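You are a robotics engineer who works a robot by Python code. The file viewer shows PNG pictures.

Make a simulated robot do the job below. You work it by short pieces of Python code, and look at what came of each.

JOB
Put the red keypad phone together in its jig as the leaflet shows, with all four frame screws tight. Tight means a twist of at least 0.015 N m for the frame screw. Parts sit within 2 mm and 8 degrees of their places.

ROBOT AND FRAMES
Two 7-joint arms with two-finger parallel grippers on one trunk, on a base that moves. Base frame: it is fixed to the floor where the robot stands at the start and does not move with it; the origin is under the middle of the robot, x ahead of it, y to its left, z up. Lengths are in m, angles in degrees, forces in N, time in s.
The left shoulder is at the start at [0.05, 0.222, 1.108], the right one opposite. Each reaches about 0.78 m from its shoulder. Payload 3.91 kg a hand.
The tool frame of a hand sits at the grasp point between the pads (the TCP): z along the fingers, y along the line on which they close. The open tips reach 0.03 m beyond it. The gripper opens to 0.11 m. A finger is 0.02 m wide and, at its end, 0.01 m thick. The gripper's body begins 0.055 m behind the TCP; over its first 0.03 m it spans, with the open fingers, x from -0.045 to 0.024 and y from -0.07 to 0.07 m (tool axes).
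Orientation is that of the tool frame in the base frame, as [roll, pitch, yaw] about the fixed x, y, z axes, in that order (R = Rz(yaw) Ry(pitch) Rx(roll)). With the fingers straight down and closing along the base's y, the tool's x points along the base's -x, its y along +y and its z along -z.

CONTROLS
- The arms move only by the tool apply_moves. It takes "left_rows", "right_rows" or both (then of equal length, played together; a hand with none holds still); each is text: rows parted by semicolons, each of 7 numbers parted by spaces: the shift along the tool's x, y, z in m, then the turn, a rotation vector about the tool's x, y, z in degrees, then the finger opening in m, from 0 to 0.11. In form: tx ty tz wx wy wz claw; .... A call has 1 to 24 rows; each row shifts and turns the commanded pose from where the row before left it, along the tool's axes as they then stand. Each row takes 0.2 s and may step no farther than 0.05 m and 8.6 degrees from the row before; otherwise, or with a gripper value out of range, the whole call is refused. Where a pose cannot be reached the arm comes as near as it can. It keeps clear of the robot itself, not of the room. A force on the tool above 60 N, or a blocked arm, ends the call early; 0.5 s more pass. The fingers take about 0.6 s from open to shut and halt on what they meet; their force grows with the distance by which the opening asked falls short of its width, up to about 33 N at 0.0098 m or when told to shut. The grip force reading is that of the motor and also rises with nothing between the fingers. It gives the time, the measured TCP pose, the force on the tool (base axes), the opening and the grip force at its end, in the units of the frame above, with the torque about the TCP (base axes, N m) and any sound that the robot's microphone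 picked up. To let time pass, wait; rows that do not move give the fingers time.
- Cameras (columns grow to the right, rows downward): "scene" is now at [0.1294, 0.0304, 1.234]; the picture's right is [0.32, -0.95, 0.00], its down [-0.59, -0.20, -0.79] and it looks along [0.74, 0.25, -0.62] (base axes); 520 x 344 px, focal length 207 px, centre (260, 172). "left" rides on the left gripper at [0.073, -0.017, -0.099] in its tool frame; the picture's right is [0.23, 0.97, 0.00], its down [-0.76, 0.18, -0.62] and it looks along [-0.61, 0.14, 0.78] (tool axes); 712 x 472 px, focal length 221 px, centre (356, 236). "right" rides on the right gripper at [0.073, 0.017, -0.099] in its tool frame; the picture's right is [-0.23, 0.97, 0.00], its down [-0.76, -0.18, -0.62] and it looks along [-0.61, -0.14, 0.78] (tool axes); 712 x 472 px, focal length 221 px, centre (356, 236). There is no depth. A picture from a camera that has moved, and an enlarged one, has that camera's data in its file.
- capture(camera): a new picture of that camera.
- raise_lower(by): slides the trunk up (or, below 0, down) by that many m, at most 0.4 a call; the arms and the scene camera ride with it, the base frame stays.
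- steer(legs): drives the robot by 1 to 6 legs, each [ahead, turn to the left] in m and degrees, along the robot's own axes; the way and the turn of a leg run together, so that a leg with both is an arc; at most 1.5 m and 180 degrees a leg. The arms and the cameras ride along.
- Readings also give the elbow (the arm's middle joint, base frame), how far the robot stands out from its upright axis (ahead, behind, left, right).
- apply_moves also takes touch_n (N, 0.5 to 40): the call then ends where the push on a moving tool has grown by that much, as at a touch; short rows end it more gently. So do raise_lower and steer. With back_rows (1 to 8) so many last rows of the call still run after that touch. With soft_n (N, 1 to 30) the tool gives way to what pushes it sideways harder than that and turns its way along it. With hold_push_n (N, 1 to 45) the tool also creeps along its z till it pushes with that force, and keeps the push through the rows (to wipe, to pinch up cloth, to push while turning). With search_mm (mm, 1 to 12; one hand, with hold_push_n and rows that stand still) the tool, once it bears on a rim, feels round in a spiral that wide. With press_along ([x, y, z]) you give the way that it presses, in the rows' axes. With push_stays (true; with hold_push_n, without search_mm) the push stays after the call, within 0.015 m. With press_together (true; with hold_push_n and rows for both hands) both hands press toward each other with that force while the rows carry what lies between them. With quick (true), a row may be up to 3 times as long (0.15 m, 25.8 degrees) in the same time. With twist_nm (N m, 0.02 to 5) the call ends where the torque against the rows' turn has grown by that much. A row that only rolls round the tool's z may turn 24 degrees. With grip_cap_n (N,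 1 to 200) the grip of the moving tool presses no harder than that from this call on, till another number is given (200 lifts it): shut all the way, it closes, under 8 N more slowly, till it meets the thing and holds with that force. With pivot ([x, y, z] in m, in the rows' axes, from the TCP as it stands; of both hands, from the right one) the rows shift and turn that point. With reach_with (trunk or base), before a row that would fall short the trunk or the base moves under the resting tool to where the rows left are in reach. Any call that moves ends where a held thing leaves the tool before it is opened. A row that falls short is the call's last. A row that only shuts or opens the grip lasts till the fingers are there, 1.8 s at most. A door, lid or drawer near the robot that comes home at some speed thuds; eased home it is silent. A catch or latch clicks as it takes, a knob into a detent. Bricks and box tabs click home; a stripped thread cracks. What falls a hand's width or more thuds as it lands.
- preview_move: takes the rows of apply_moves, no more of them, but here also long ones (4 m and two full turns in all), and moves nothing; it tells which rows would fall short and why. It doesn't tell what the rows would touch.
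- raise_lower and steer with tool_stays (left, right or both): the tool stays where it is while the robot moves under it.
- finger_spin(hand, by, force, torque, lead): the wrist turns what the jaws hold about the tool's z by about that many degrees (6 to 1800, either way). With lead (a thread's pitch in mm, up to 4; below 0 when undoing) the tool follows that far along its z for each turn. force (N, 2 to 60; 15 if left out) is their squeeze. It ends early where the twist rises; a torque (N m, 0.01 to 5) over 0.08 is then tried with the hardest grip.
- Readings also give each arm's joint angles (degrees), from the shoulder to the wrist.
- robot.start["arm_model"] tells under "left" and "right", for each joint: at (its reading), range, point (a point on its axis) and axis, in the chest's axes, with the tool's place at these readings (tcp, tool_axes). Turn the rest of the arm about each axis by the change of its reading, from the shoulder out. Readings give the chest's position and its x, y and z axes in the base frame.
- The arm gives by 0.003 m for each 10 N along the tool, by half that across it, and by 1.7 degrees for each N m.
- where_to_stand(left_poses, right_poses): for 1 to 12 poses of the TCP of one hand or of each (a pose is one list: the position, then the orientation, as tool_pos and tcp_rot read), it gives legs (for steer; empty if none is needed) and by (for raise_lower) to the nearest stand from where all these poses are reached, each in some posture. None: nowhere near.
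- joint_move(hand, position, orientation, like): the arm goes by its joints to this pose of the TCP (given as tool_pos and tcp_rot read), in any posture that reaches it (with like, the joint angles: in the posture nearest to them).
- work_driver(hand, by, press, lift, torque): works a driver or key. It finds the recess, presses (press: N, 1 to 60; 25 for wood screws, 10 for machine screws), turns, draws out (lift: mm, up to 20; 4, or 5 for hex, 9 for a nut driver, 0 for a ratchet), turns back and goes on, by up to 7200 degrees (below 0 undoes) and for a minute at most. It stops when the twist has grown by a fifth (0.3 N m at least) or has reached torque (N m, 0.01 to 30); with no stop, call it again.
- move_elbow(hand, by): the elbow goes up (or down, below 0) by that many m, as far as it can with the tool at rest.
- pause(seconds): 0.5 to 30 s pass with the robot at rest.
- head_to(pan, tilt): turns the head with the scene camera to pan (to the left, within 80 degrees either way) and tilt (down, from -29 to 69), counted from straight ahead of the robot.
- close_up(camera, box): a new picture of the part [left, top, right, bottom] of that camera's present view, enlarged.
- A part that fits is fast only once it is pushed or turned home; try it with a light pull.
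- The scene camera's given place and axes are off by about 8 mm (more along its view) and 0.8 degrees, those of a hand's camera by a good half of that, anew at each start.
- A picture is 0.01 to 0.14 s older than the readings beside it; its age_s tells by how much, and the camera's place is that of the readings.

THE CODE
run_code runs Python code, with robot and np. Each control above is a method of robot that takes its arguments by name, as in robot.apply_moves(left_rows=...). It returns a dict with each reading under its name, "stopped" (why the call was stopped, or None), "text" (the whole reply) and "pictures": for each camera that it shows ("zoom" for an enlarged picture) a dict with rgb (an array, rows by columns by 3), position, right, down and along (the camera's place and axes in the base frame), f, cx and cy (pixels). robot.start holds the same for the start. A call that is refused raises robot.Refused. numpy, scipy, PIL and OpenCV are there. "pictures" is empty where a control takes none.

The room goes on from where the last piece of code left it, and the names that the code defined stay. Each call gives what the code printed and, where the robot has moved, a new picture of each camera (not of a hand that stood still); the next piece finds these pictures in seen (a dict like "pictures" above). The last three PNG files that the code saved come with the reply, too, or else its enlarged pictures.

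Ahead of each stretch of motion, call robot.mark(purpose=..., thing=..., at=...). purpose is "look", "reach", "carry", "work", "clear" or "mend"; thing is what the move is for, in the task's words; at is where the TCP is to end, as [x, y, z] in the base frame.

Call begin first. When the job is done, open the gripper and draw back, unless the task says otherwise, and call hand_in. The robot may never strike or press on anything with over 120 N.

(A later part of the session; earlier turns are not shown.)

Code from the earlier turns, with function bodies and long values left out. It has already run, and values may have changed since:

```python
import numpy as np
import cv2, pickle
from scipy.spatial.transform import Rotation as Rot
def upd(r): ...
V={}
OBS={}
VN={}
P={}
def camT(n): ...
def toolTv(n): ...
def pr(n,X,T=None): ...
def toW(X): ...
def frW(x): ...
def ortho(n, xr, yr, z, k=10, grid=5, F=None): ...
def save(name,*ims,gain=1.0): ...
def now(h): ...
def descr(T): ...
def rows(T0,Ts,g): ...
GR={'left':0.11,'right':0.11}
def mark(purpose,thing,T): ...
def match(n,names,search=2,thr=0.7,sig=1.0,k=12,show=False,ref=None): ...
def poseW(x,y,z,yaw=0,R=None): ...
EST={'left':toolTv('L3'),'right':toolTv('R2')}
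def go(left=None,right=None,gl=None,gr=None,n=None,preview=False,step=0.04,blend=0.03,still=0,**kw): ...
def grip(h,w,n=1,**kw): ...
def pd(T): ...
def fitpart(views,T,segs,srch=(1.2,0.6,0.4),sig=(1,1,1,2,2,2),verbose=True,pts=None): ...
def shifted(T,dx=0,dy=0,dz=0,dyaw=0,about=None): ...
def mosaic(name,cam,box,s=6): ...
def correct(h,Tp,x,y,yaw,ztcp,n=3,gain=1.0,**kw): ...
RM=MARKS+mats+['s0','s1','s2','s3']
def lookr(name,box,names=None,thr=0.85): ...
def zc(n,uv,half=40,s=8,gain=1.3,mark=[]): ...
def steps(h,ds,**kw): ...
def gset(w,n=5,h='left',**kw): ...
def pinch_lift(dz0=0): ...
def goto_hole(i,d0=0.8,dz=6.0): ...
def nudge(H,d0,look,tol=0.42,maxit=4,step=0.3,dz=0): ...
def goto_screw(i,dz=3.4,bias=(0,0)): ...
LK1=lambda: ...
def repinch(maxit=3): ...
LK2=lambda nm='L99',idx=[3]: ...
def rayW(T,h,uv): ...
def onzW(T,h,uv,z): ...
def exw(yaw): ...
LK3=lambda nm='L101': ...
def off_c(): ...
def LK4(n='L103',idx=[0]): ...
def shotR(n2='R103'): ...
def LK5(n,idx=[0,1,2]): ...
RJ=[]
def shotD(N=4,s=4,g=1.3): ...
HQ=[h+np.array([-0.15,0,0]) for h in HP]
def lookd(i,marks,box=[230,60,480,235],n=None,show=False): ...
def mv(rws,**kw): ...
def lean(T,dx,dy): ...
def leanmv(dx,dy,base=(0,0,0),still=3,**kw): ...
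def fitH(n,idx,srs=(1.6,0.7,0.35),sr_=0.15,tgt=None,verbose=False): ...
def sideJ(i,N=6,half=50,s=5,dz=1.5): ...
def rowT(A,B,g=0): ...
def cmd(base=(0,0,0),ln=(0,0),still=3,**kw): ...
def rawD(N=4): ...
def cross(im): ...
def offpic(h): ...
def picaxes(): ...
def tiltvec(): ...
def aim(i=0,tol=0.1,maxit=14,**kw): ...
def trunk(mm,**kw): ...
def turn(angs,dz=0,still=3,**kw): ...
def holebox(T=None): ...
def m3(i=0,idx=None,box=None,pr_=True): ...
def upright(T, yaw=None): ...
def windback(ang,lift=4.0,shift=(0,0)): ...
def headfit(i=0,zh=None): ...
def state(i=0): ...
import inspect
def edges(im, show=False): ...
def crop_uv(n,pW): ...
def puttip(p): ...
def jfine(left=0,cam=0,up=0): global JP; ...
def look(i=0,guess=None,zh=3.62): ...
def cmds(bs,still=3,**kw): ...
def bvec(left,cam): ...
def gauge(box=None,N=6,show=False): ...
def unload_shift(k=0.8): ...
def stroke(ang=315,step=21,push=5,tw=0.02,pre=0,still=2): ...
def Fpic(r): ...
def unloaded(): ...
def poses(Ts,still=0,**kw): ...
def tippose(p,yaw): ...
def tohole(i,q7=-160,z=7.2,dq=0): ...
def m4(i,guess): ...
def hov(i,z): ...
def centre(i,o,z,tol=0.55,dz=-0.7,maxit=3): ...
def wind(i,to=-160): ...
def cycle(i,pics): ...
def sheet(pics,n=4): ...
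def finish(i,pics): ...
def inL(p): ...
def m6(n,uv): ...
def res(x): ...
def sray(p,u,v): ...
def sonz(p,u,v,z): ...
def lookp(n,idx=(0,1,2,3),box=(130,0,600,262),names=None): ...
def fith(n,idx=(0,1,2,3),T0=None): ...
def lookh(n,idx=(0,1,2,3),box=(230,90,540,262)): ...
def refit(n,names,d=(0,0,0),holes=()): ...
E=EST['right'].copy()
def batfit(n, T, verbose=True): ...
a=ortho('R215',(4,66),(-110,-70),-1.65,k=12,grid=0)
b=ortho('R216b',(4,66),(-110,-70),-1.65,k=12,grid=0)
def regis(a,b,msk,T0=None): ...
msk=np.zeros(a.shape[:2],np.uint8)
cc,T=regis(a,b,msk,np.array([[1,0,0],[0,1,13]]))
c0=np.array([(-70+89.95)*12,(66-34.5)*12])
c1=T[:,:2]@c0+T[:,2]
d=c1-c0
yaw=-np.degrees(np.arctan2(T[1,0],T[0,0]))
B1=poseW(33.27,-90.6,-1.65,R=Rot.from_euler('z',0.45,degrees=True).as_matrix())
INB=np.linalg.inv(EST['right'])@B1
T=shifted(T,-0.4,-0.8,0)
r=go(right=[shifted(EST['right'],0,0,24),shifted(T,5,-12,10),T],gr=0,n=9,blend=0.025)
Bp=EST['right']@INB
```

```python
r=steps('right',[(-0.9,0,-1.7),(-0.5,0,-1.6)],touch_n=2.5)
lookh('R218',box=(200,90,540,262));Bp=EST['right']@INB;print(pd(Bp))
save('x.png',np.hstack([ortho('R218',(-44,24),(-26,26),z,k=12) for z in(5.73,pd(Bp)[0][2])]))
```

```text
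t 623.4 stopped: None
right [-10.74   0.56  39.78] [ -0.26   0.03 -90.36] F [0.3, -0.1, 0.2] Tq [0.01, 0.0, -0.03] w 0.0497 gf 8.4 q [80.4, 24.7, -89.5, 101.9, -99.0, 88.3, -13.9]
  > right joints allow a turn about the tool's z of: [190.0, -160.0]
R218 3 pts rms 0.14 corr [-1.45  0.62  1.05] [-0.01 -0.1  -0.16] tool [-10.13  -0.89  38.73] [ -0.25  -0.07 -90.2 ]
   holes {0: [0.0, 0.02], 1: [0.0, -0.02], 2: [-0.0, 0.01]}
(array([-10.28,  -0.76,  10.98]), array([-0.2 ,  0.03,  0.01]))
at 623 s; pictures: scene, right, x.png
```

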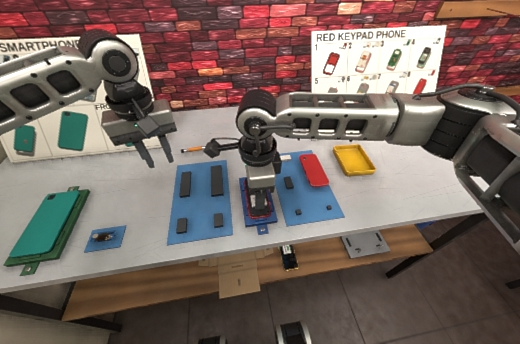

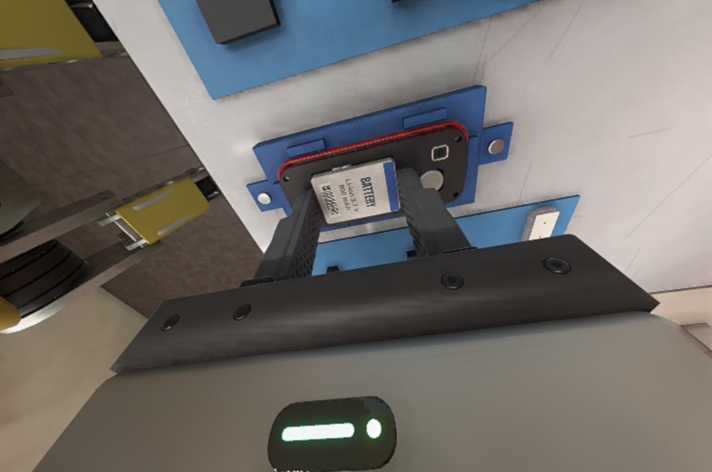

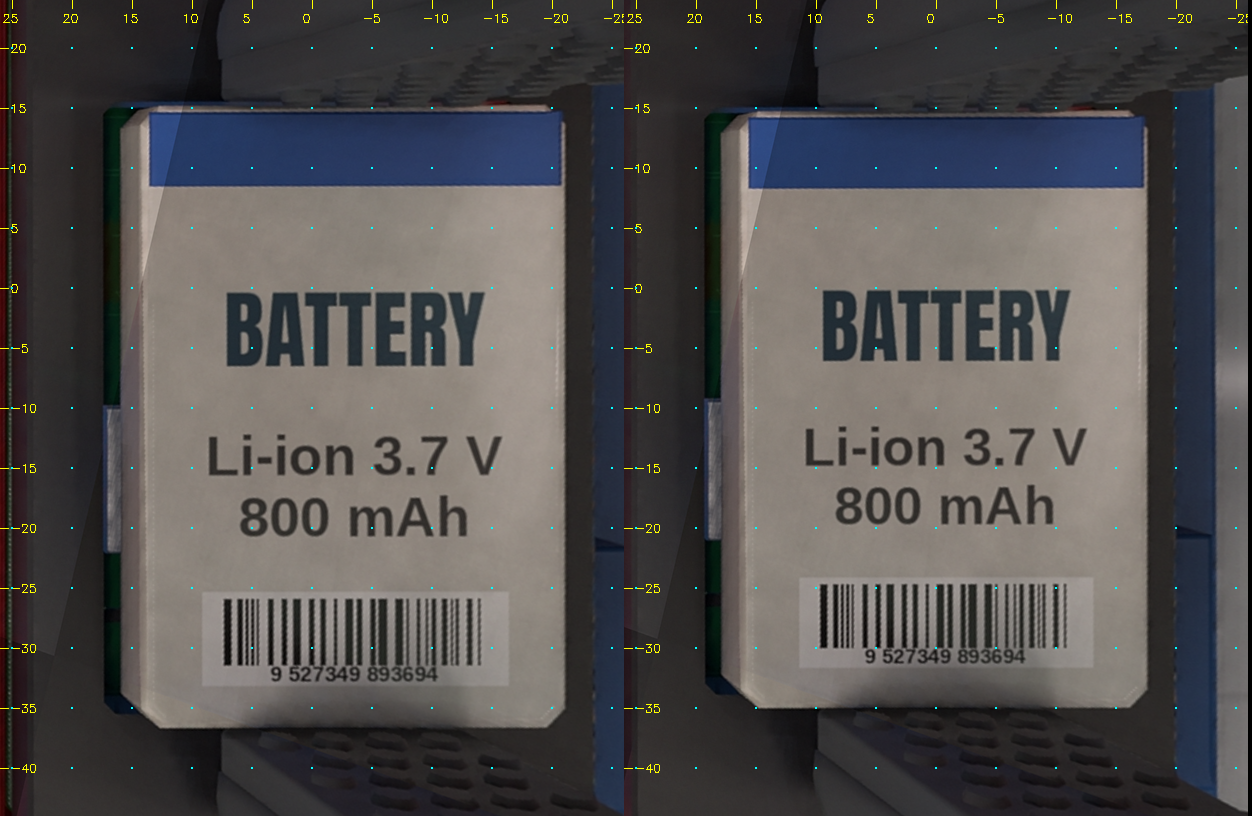

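```python
r=steps('right',[(0.25,0.75,0),(0,0,0),(0,0,-1.4),(0,0,-1.4)],touch_n=2.5)
lookh('R219',box=(200,90,540,262));Bp=EST['right']@INB;print(pd(Bp))
save('x.png',np.hstack([ortho('R219',(-44,24),(-26,26),z,k=12) for z in(5.73,pd(Bp)[0][2])]))
```

```text
t 624.4 stopped: None
right [-9.65  1.53 35.1 ] [ -0.21   0.01 -90.42] F [0.1, 0.0, -0.3] Tq [-0.01, -0.04, 0.01] w 0.0497 gf 9.5 q [80.2, 24.4, -89.7, 101.5, -99.2, 88.1, -13.9]
  > right joints allow a turn about the tool's z of: [190.0, -150.0]
R219 3 pts rms 0.10 corr [-1.22 -0.14 -1.19] [ 0.01 -0.09 -0.2 ] tool [-9.79  0.32 36.3 ] [ -0.22  -0.08 -90.22]
   holes {0: [0.01, 0.02], 1: [-0.0, -0.01], 2: [0.02, -0.02]}
(array([-9.92,  0.44,  8.54]), array([-0.21, -0.01, -0.01]))
at 624 s; pictures: scene, x.png
```

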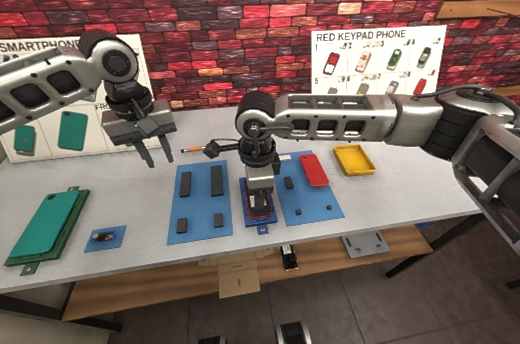

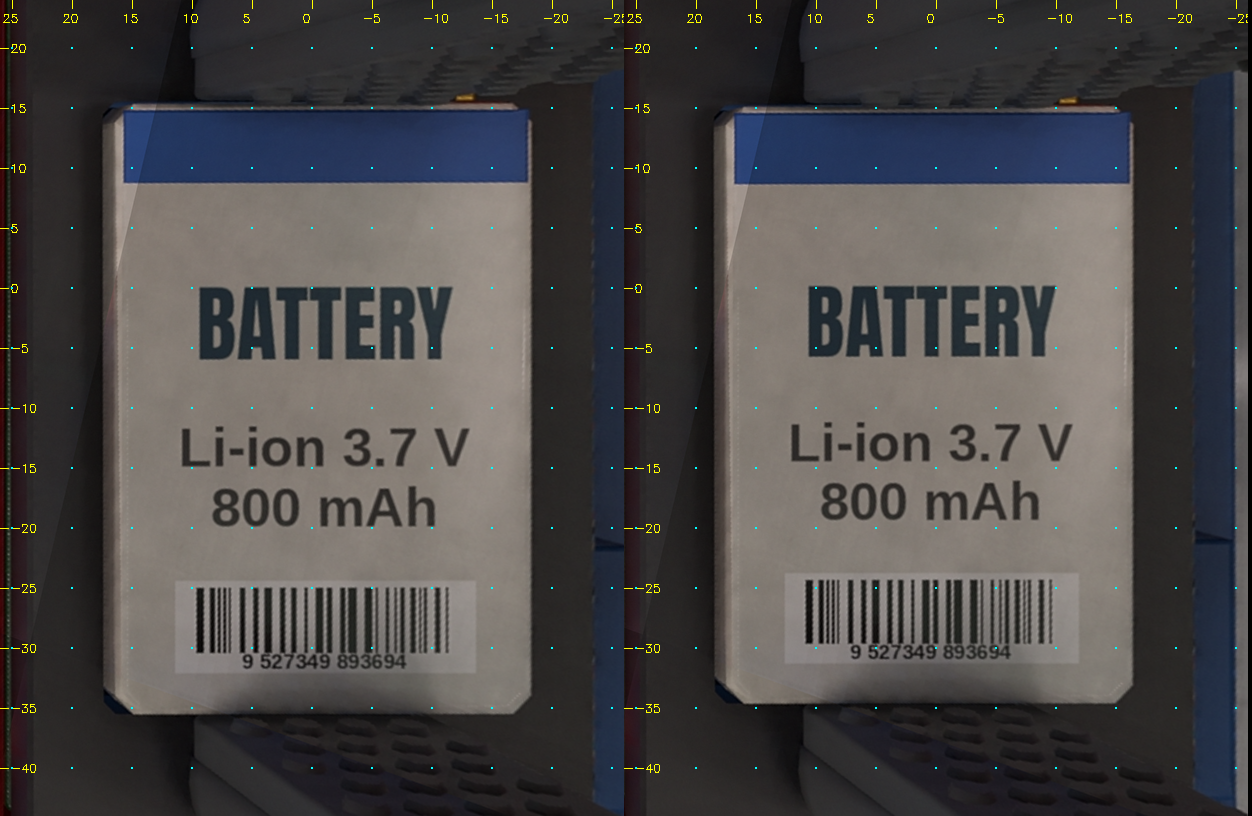

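```python
mark('clear','battery',shifted(EST['right'],0,0,8))
r=gset(0.056,n=2,h='right');print([l for l in r['text'].split('\n') if 'heard' in l])
lookh('R220',box=(200,90,540,262))
save('x.png',np.hstack([ortho('R220',(-44,24),(-26,26),z,k=12) for z in(5.73,4.5)]))
```

```text
ask 0.056 t 625.2 w 0.0562 gf 0.0 F [0.13, 0.05, -0.41] None
[]
R220 4 pts rms 0.53 corr [-1.24 -0.01 -1.27] [ 0.14 -0.24 -0.18] tool [-9.71  0.42 36.27] [ -0.36  -0.23 -90.23]
   holes {0: [0.01, 0.01], 1: [0.0, -0.01], 2: [0.01, -0.05], 3: [-0.06, 0.09]}
at 625 s; pictures: scene, right, x.png
```

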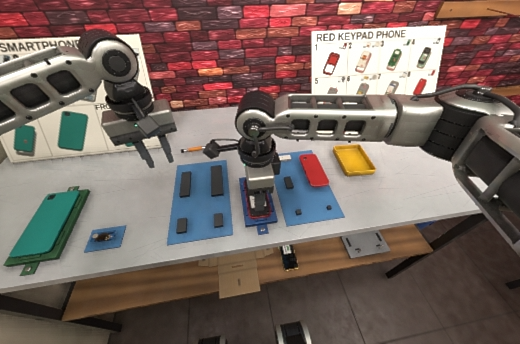

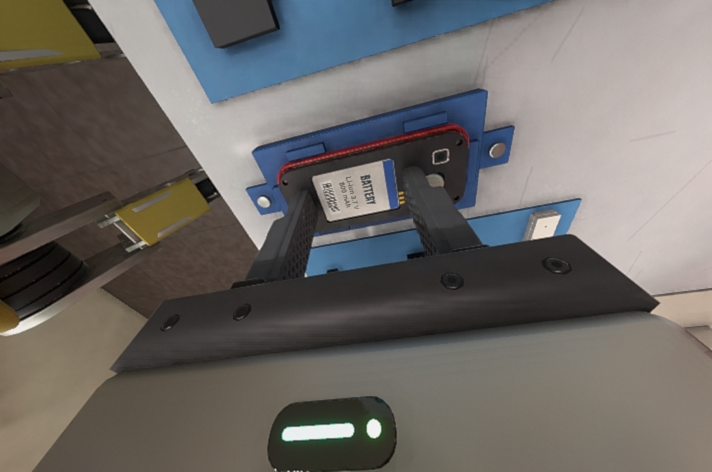

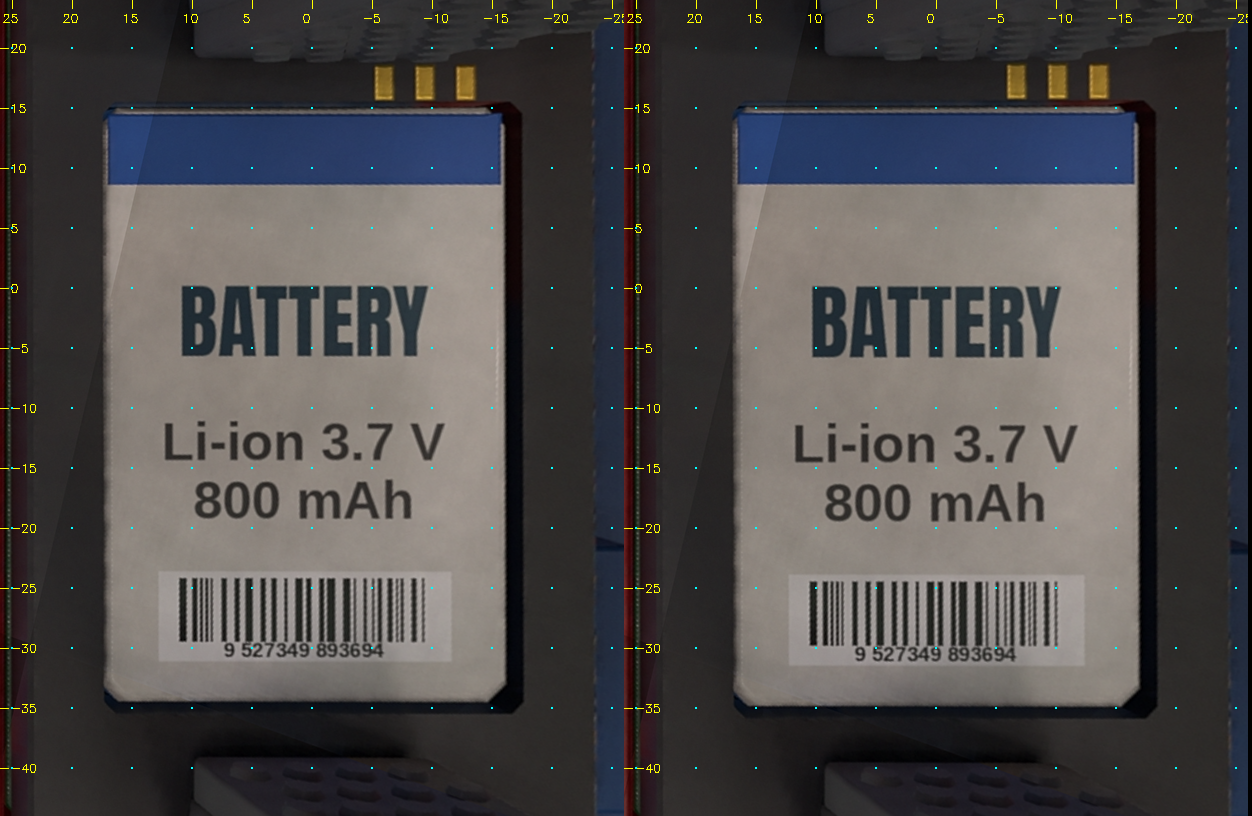

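```python
mark('work','battery (press home)',shifted(EST['right'],0,0,-2))
A=EST['right'];r=upd(robot.apply_moves(right_rows=rows(A,[shifted(A,0,0,2),shifted(A,0,0,2.5)],[0.045,0.016])));EST['right']=shifted(A,0,0,2.5);GR['right']=0.016;print(r['right_grip_width'])
r=steps('right',[(0,0,-3),(0,0,-2.5),(0,0,-2.5),(0,0,-2)],touch_n=8)
lookh('R221',box=(200,90,540,262))
save('x.png',ortho('R221',(-44,24),(-26,26),4.5,k=12))
```

```text
0.0172
t 629.5 stopped: stopped in row 4 (right hand): the force on the tool changed by as much as was asked; the commanded pose now lies on the row's line, as far along as the tool got
right [-9.44  1.34 35.22] [ -0.02   0.18 -90.39] F [-0.1, -1.0, -0.3] Tq [-0.01, 0.0, 0.02] w 0.0153 gf 0.0 q [80.0, 24.5, -89.8, 101.6, -99.6, 87.9, -13.9]
  > right joints allow a turn about the tool's z of: [190.0, -150.0]
  > stopped in row 4 (right hand): the force on the tool changed by as much as was asked; the commanded pose now lies on the row's line, as far along as the tool got
R221 4 pts rms 0.21 corr [-1.37 -0.72  0.41] [-0.09 -0.18 -0.12] tool [-10.17  -0.02  34.81] [  0.07  -0.   -90.27]
   holes {0: [-0.0, 0.03], 1: [0.01, -0.02], 2: [0.0, -0.02], 3: [-0.02, 0.02]}
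at 630 s; pictures: scene, right, x.png
```

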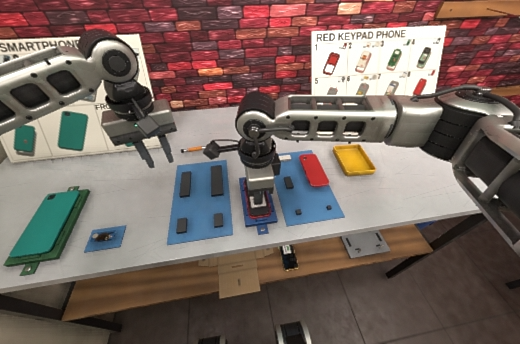

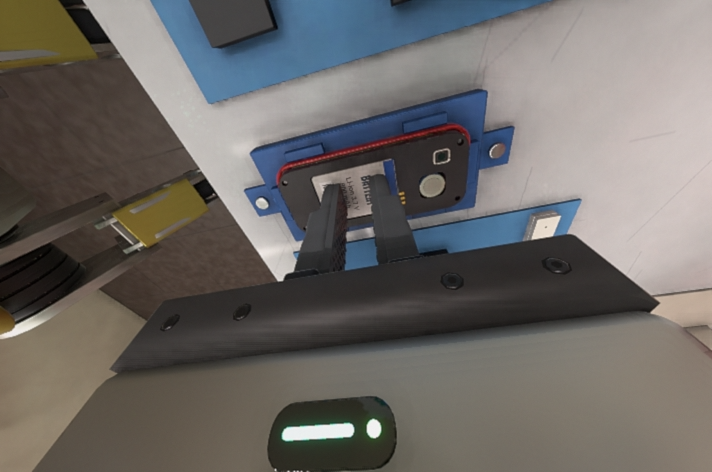

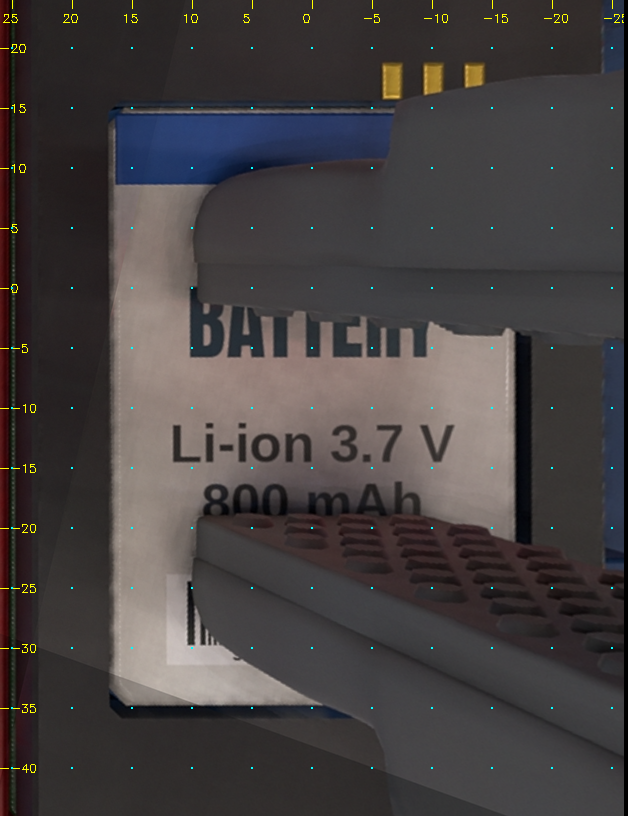

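```python
lookh('R222',box=(230,70,540,262))
m=match('R222',RJ+[k for k in RM if k[0]=='j'],search=1.5,thr=0.8,sig=1.0)
for k in m: print(k,np.round(toW(P[k[0]]),1))
for k in [k for k in OBS if k[0]=='R222' and k[1][0]!='H']: OBS.pop(k)
save('x.png',ortho('R222',(-100,100),(-55,55),-2.3,k=6,grid=10))
save('y.png',np.hstack([ortho(n,(-2,130),(-200,-132),0,k=8,grid=10) for n in['R200','R208','R21']]))
save('z.png',np.hstack([zc('R222',pr('R222',frW(HQ[i]-[0,0,1.5])),half=24,s=7,gain=1.6) for i in range(4)]))
```

```text
R222 4 pts rms 0.14 corr [-1.37 -0.74  0.38] [-0.1  -0.16 -0.12] tool [-10.18  -0.02  34.84] [  0.08   0.01 -90.27]
   holes {0: [-0.01, 0.03], 1: [0.01, -0.01], 2: [-0.0, -0.0], 3: [-0.01, 0.0]}
('r0', 0.89, [-1.3, 1.2]) [ 91.4  11.4 -15.6]
('r2', 0.89, [-0.9, 0.9]) [69.  36.  -7.7]
('r4', 0.97, [-0.2, 0.2]) [45.5 15.   6. ]
('r5', 0.99, [-0.2, 0.2]) [38.  9.  6.]
('j0', 0.98, [0.2, 0.5]) [-69.9  36.1  -7.7]
('j1', 0.93, [0.0, 0.1]) [-69.9 -37.   -7.7]
('j2', 0.95, [-0.1, 0.7]) [69.1 36.2 -7.7]
('j11', 0.95, [-0.0, 0.4]) [-91.7  11.4 -15.6]
('j12', 0.91, [-0.3, 0.8]) [ 91.4  11.3 -15.6]
('j13', 0.99, [-0.1, 0.2]) [ 91.4 -12.1 -15.6]
at 630 s; pictures: x.png, y.png, z.png
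```

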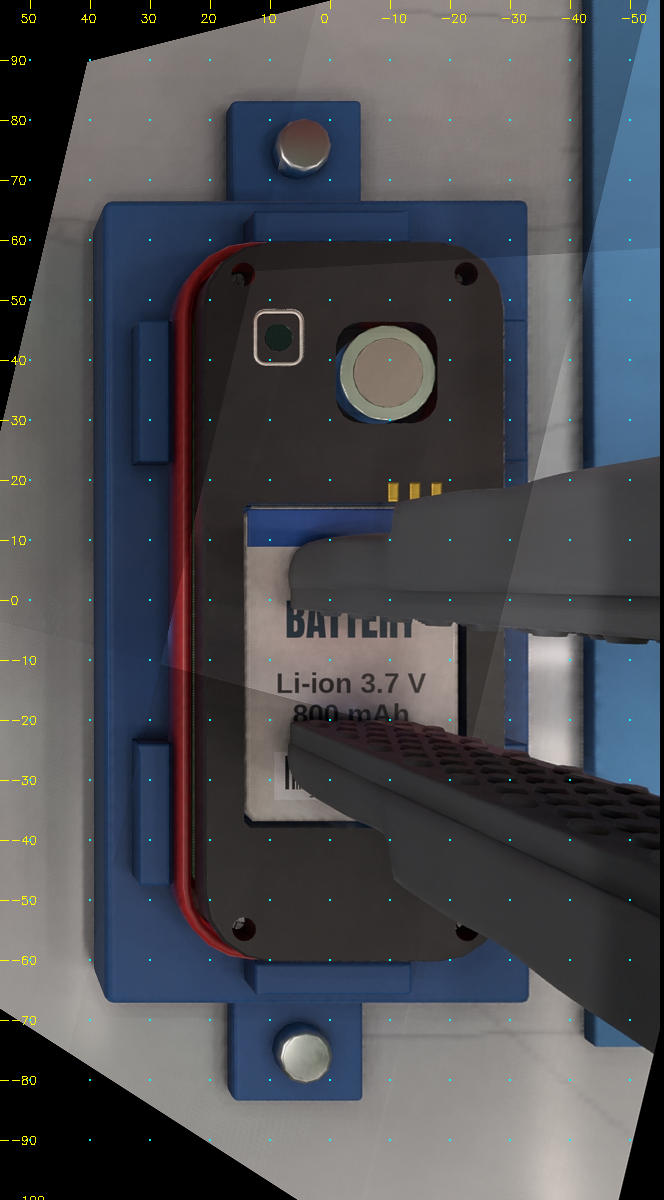

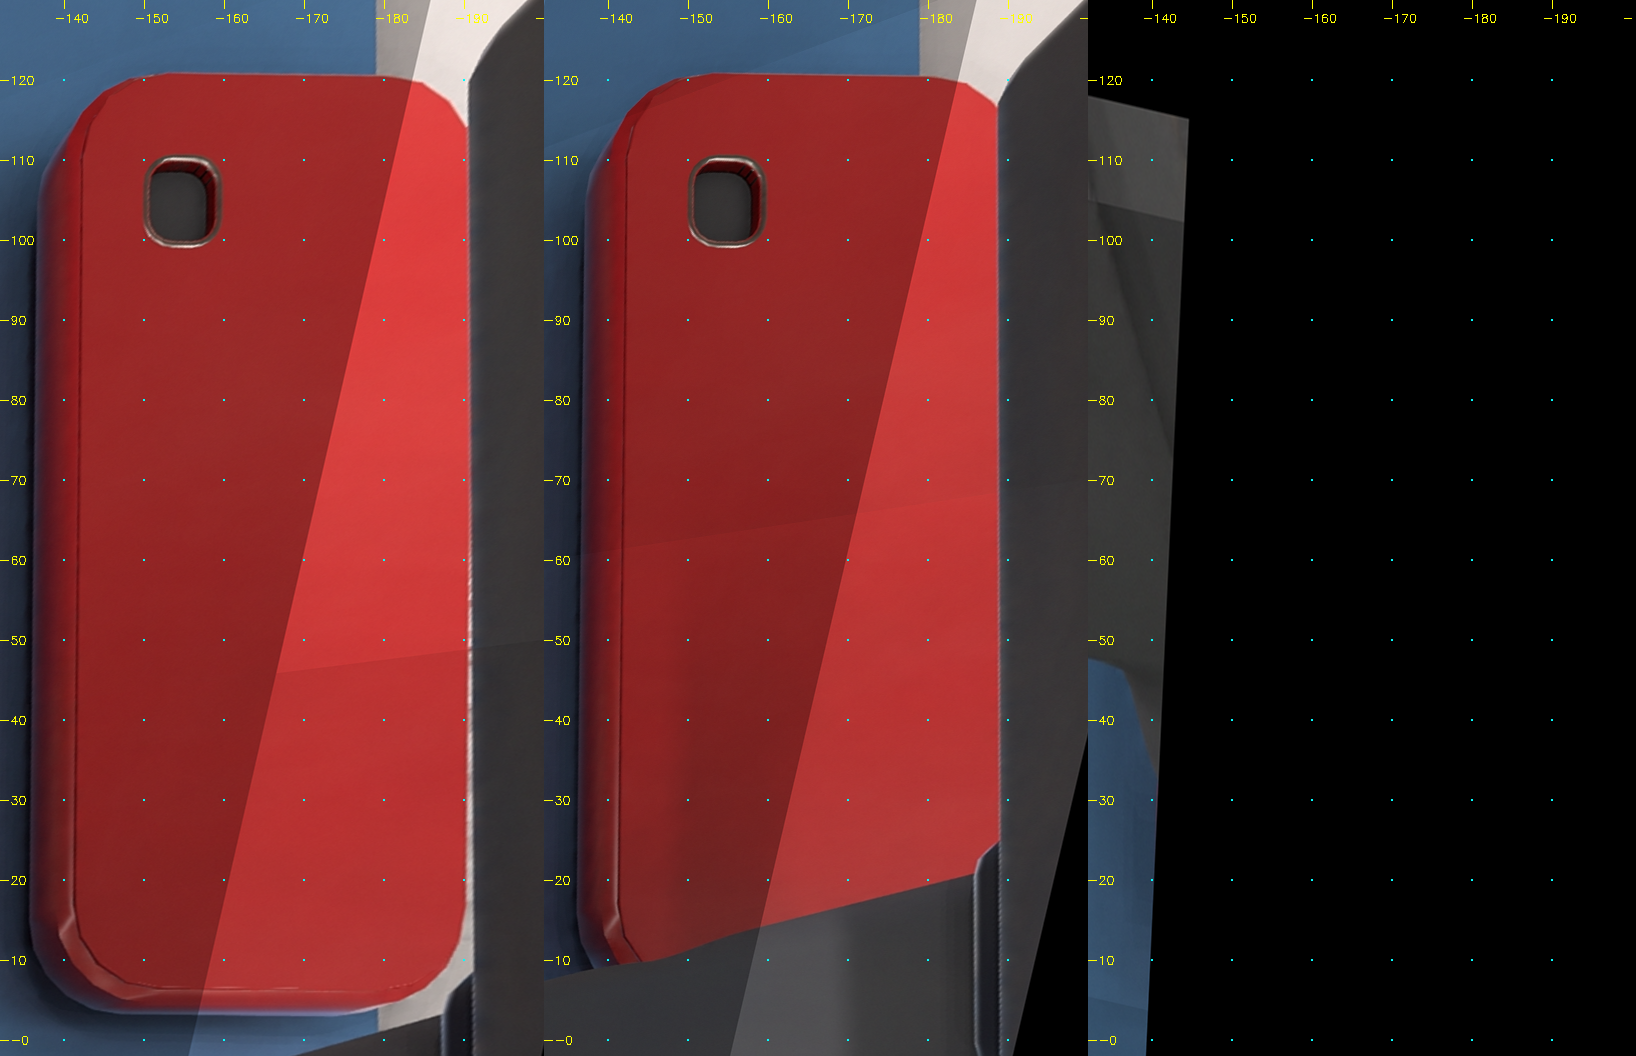

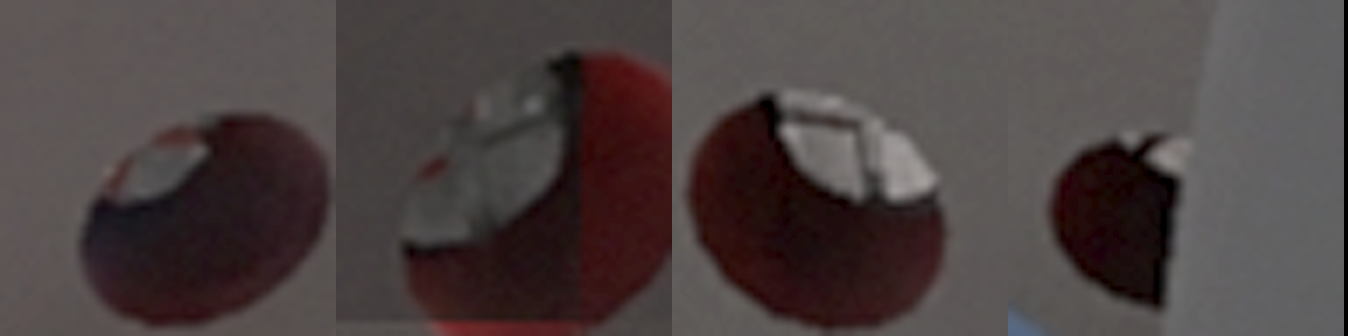

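```python
T=poseW(63.6,-166,44,-0.6);mark('reach','red back cover',poseW(63.6,-166,26,-0.6))
M=poseW(30,-90,62,-45)
go(right=[shifted(EST['right'],0,0,18),M,T],gr=0.066,preview=True)
r=go(right=[shifted(EST['right'],0,0,18),M,T],gr=0.066,blend=0.04)
lookr('R223',[140,0,712,262],names=[k for k in RM+RJ if k[:2] not in('ba','sm') and k not in('s0','s1','s2','s3')])
print([k[1] for k in OBS if k[0]=='R223'])
save('x.png',np.hstack([ortho(n,(-2,130),(-200,-132),0,k=8,grid=10) for n in['R223','R2','R200']]))
```

```text
19 rows: every row is in reach
t 633.7 stopped: None
right [  63.49 -165.55   42.92] [ 0.2   0.44 -0.81] F [-0.1, -0.2, -0.2] Tq [0.02, 0.01, 0.03] w 0.0662 gf 0.0 q [82.5, 43.8, -89.4, 91.1, -95.1, 85.8, -133.2]
  > right joints allow a turn about the tool's z of: [300.0, -30.0]
R223 10 pts rms 10.13 corr [ 0.92 -0.91 -1.37] [ 0.19 -0.19 -0.05] tool [  62.57 -166.46   44.3 ] [ 0.01  0.25 -0.76]
R223 7 pts rms 3.77 corr [ 1.38 -1.39 -1.32] [0.11 0.11 0.13] tool [  62.11 -166.93   44.25] [ 0.09  0.55 -0.94]
['j2', 'j12', 'r0', 'r2', 'r4', 'r5', 'r13']
at 634 s; pictures: scene, right, x.png
```

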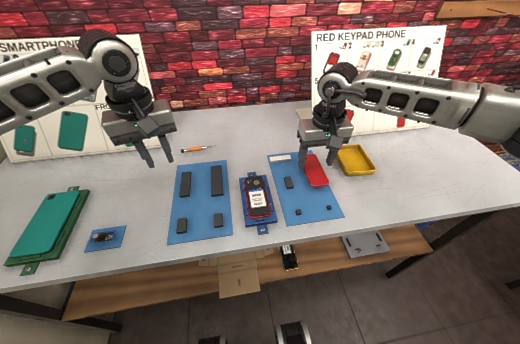

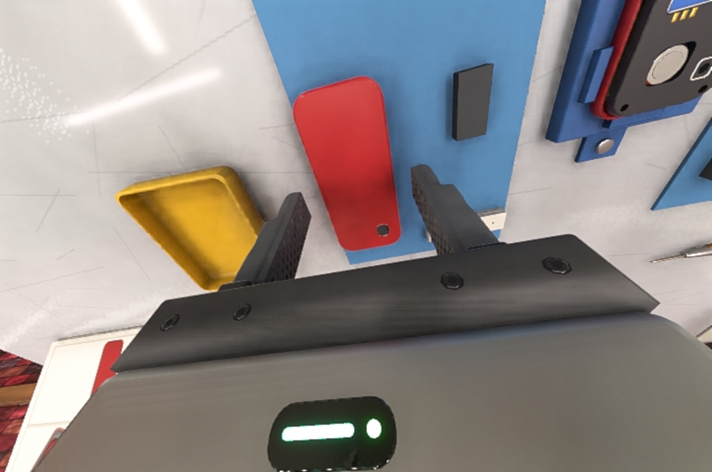

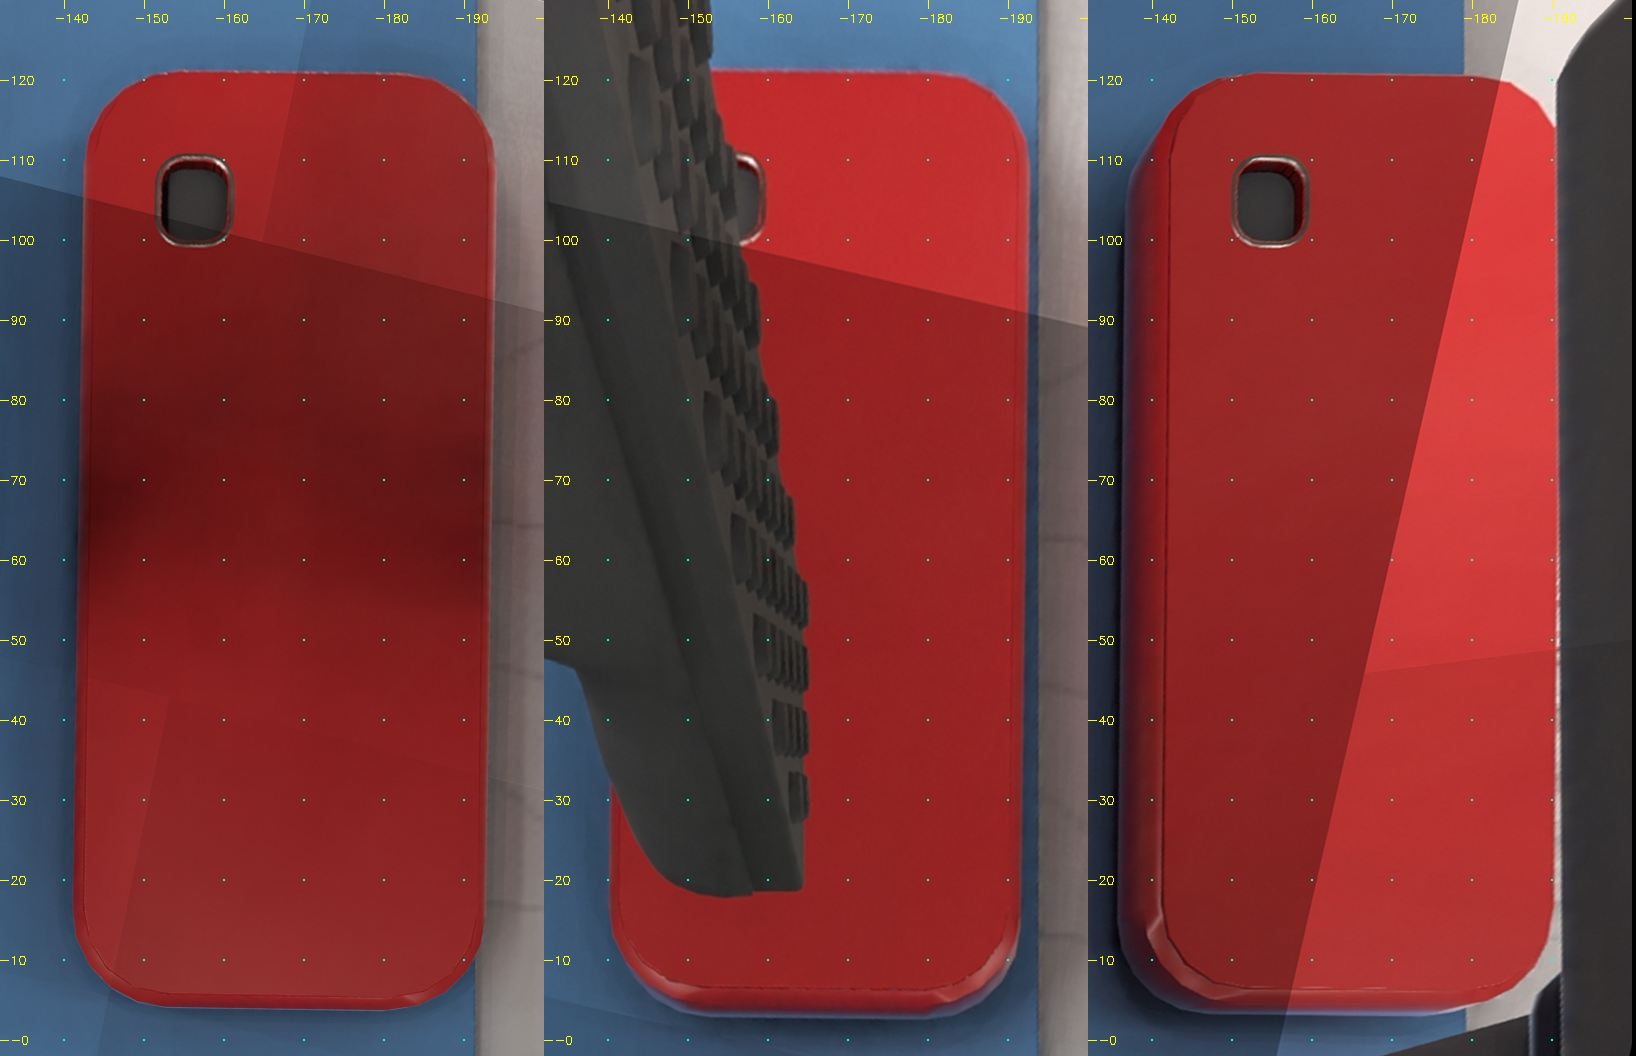

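```python
T=shifted(poseW(63.45,-167.7,26.0,-0.64),0,0,0)
r=go(right=[T],gr=0.060,n=4)
mosaic('R224','right',[270,40,440,280]);VN['R224']=np.zeros(6)
E=now('right');print(descr(E))
save('x.png',ortho('R224',(-2,130),(-200,-132),0,k=8,grid=10))
```

```text
t 635.0 stopped: None
right [  65.24 -165.27   24.24] [ 0.1  -0.02 -0.31] F [-0.1, 0.4, 0.0] Tq [0.0, 0.01, 0.0] w 0.0603 gf 0.0 q [80.7, 43.4, -90.2, 90.4, -96.9, 83.4, -133.7]
  > right joints allow a turn about the tool's z of: [310.0, -30.0]
(array([  65.24, -165.27,   24.24]), array([ 0.1 , -0.02, -0.31]))
at 635 s; pictures: scene, right, x.png
```

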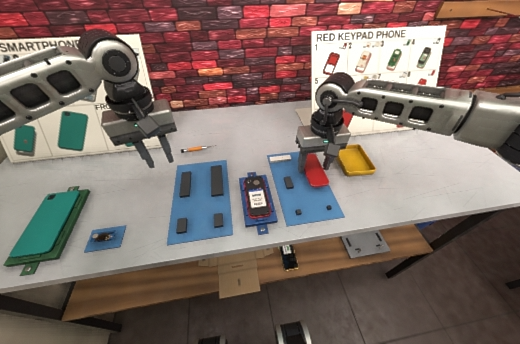

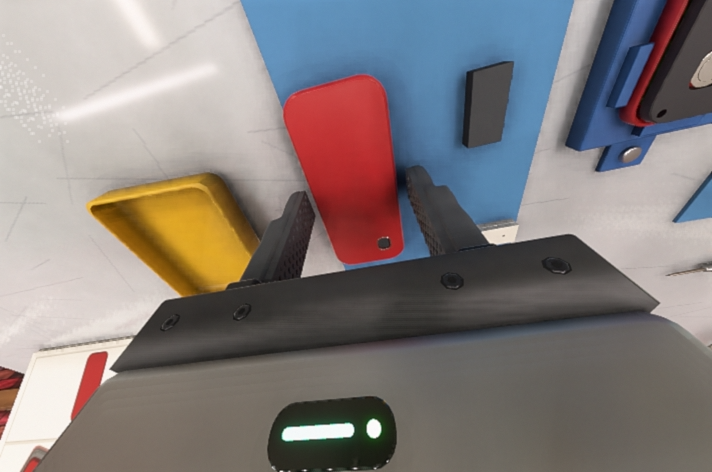

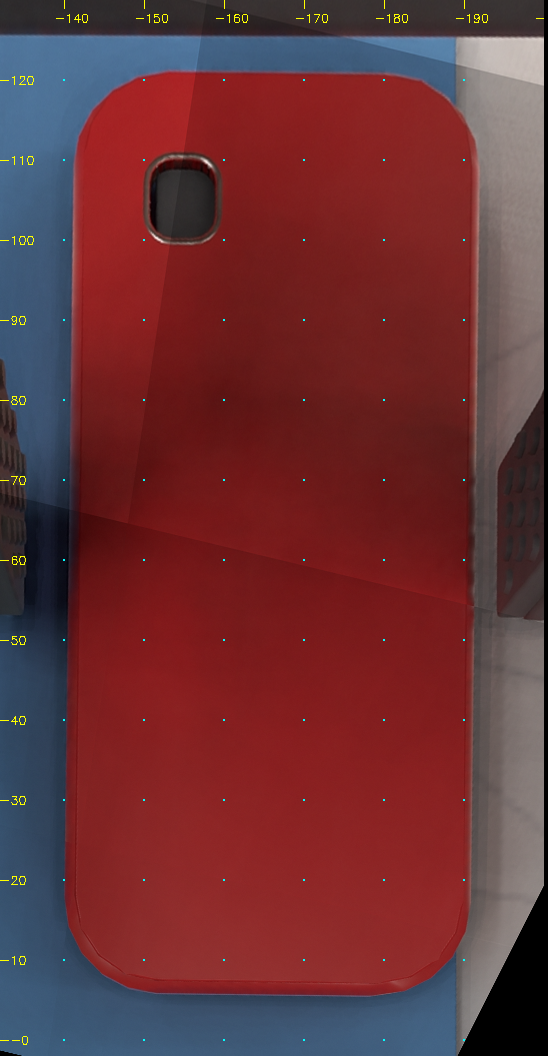

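```python
r=grip('right',0.0,n=1,grip_cap_n=9)
if r['right_grip_force']<5: r=gset(0.0,n=2,h='right')
mosaic('R225','right',[270,40,440,280]);VN['R225']=np.zeros(6)
save('x.png',np.hstack([ortho('R225',(-2,130),(-200,-132),z,k=8,grid=10) for z in(-0.9,)]+[ortho('R200',(-2,130),(-200,-132),0,k=8,grid=10)]))
```

```text
t 635.9 stopped: None
right [  65.28 -165.45   24.23] [ 0.09 -0.01 -0.33] F [-0.5, 0.0, -0.8] Tq [-0.01, -0.03, 0.0] w 0.0515 gf 9.0 q [80.7, 43.4, -90.2, 90.4, -96.9, 83.4, -133.7]
  > right joints allow a turn about the tool's z of: [310.0, -30.0]
at 636 s; pictures: scene, right, x.png
```

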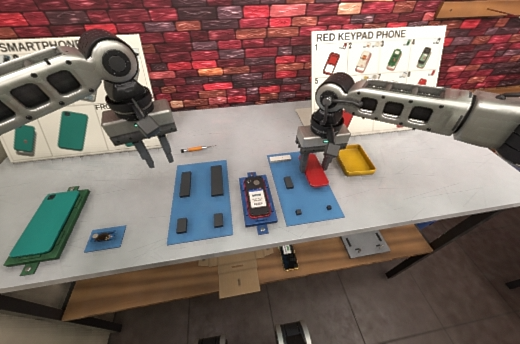

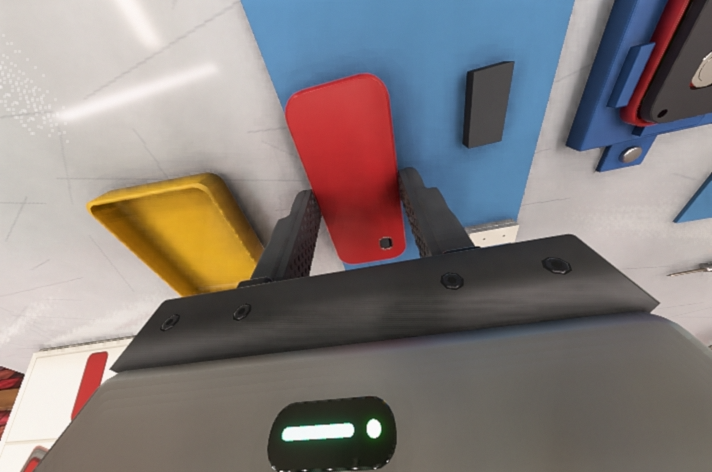

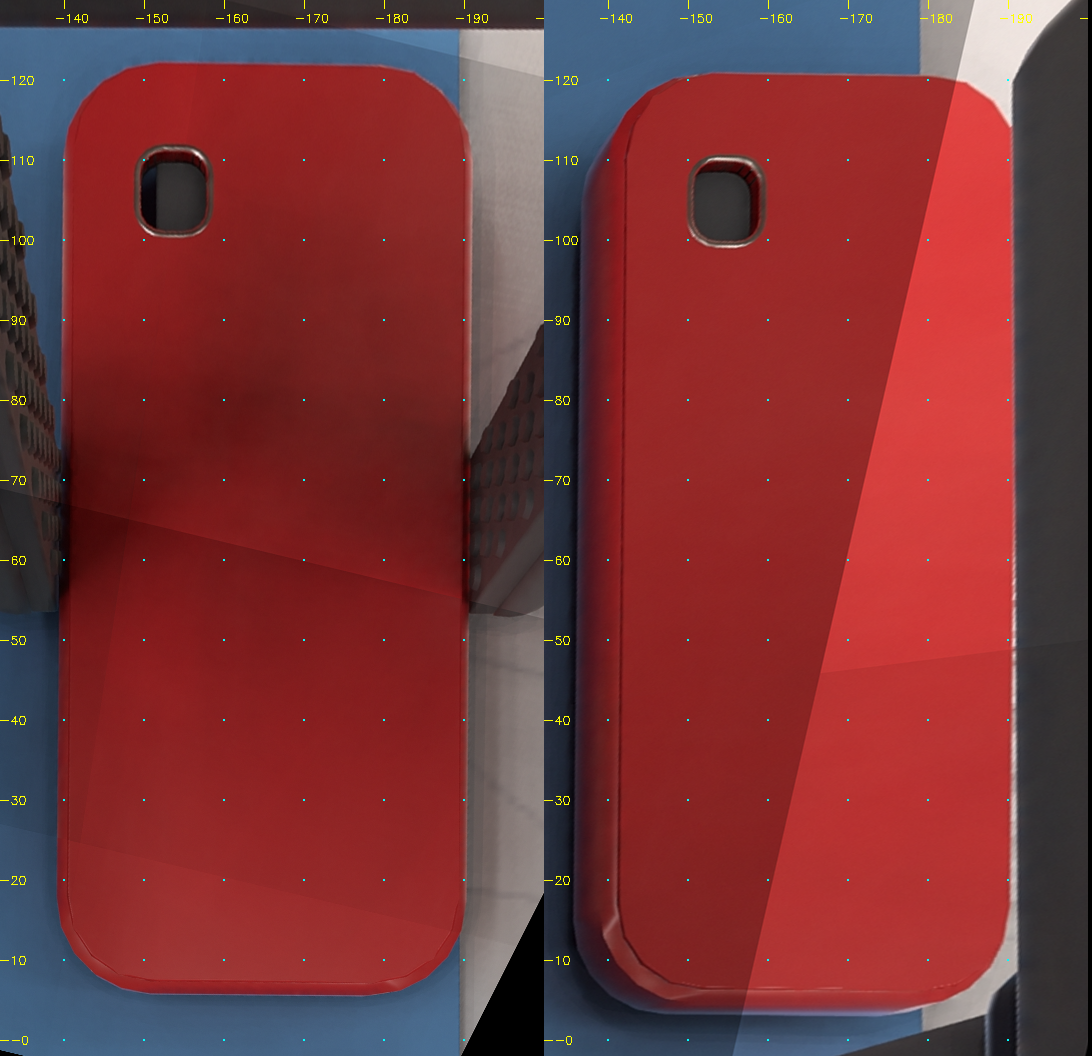

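```python
EST['right']=toolTv('R225');C1=poseW(64.7,-165.4,-0.9,R=Rot.from_euler('z',-0.38,degrees=True).as_matrix());INV=np.linalg.inv(EST['right'])@C1;print(INV[:3,3]*1e3)
T=poseW(0,0,17,R=np.eye(3))@np.linalg.inv(INV);print(descr(T));T=shifted(T,0.3,0.3,0)
mark('carry','red back cover',shifted(T,0,0,-10))
r=go(right=[shifted(EST['right'],0,0,28),shifted(T,8,-20,11),T],gr=0,n=11,blend=0.025)
JM=[k for k in RM if k[0]=='j']
lookr('R226',[200,0,540,270],names=JM+['mLNR','mRNL']);print([(k[1]) for k in OBS if k[0]=='R226'])
Cp=EST['right']@INV;print(pd(Cp))
save('x.png',np.hstack([ortho('R226',(-98,72),(-45,45),z,k=6,grid=10) for z in(-2.3,pd(Cp)[0][2])]))
```

```text
[ 0.5842  0.0067 25.1326]
(array([ 0.58, -0.04, 42.13]), array([ 0.09, -0.01,  0.05]))
t 638.6 stopped: None
right [ 0.43 -0.03 41.24] [ 0.   -0.   -0.32] F [0.2, 0.8, -0.1] Tq [-0.01, 0.0, 0.0] w 0.0516 gf 8.4 q [82.0, 24.1, -91.0, 99.6, -98.0, 87.0, -105.3]
  > right joints allow a turn about the tool's z of: [280.0, -60.0]
R226 7 pts rms 2.64 corr [ 0.36 -1.12  0.18] [-0.03 -0.15 -0.05] tool [ 0.07 -1.14 41.06] [ 0.03 -0.15 -0.27]
R226 7 pts rms 2.64 corr [ 0.36 -1.12  0.16] [-0.03 -0.14 -0.06] tool [ 0.07 -1.14 41.08] [ 0.03 -0.15 -0.26]
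['j0', 'j1', 'j4', 'j5', 'j12', 'j13', 'mRNL']
(array([-0.45, -1.12, 15.95]), array([-0.06, -0.13, -0.31]))
at 639 s; pictures: scene, right, x.png
```

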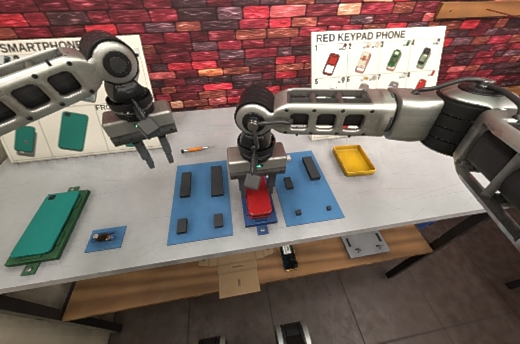

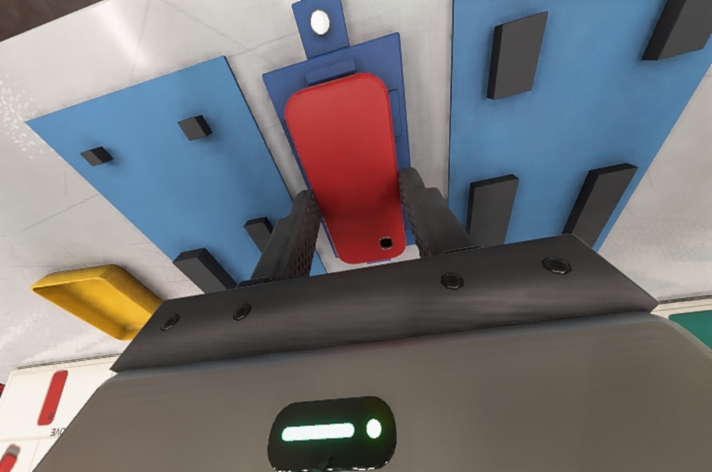

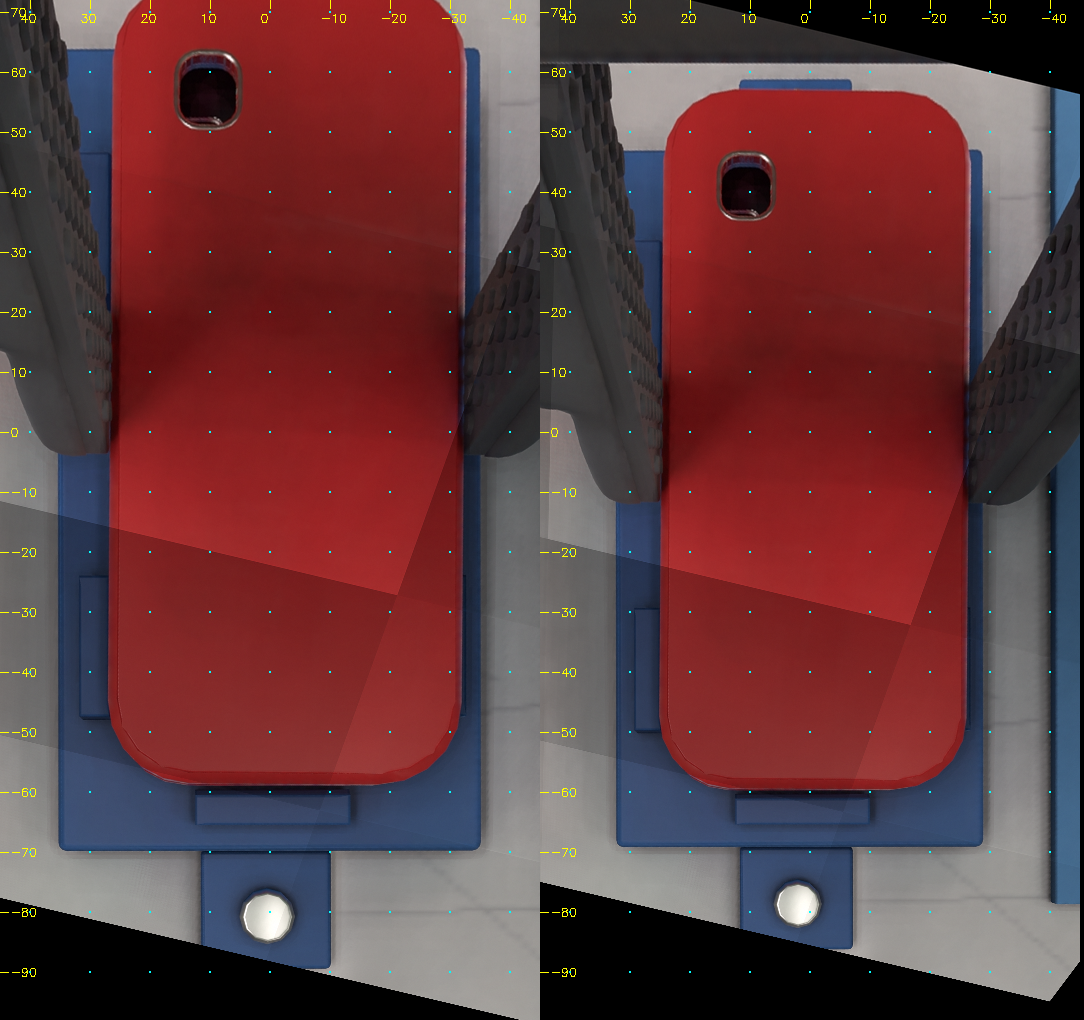

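```python
r=correct('right',Cp,0.1,-0.1,0.0,38.6,n=3)
lookr('R227',[200,0,540,270],names=JM);print([(k[1]) for k in OBS if k[0]=='R227'])
Cp=EST['right']@INV;print(pd(Cp))
save('x.png',np.hstack([ortho('R227',(-75,-20),(-40,40),z,k=10,grid=5) for z in(0.2,pd(Cp)[0][2])]))
```

```text
t 639.4 stopped: None
right [ 0.91  1.44 38.35] [ 0.1  -0.11  0.09] F [0.1, -0.2, -0.5] Tq [-0.01, -0.02, 0.03] w 0.0516 gf 8.9 q [81.8, 23.8, -91.2, 99.3, -98.2, 86.8, -105.8]
  > right joints allow a turn about the tool's z of: [290.0, -60.0]
R227 4 pts rms 1.61 corr [ 0.27 -1.41 -0.87] [ 0.12 -0.01 -0.13] tool [ 0.64  0.03 39.22] [-0.02 -0.12  0.22]
R227 4 pts rms 1.64 corr [ 0.28 -1.4  -0.87] [ 0.12 -0.01 -0.14] tool [ 0.64  0.04 39.22] [-0.03 -0.12  0.23]
['j0', 'j1', 'j4', 'j5']
(array([ 0.1 ,  0.03, 14.09]), array([-0.11, -0.1 ,  0.18]))
at 639 s; pictures: scene, x.png
```

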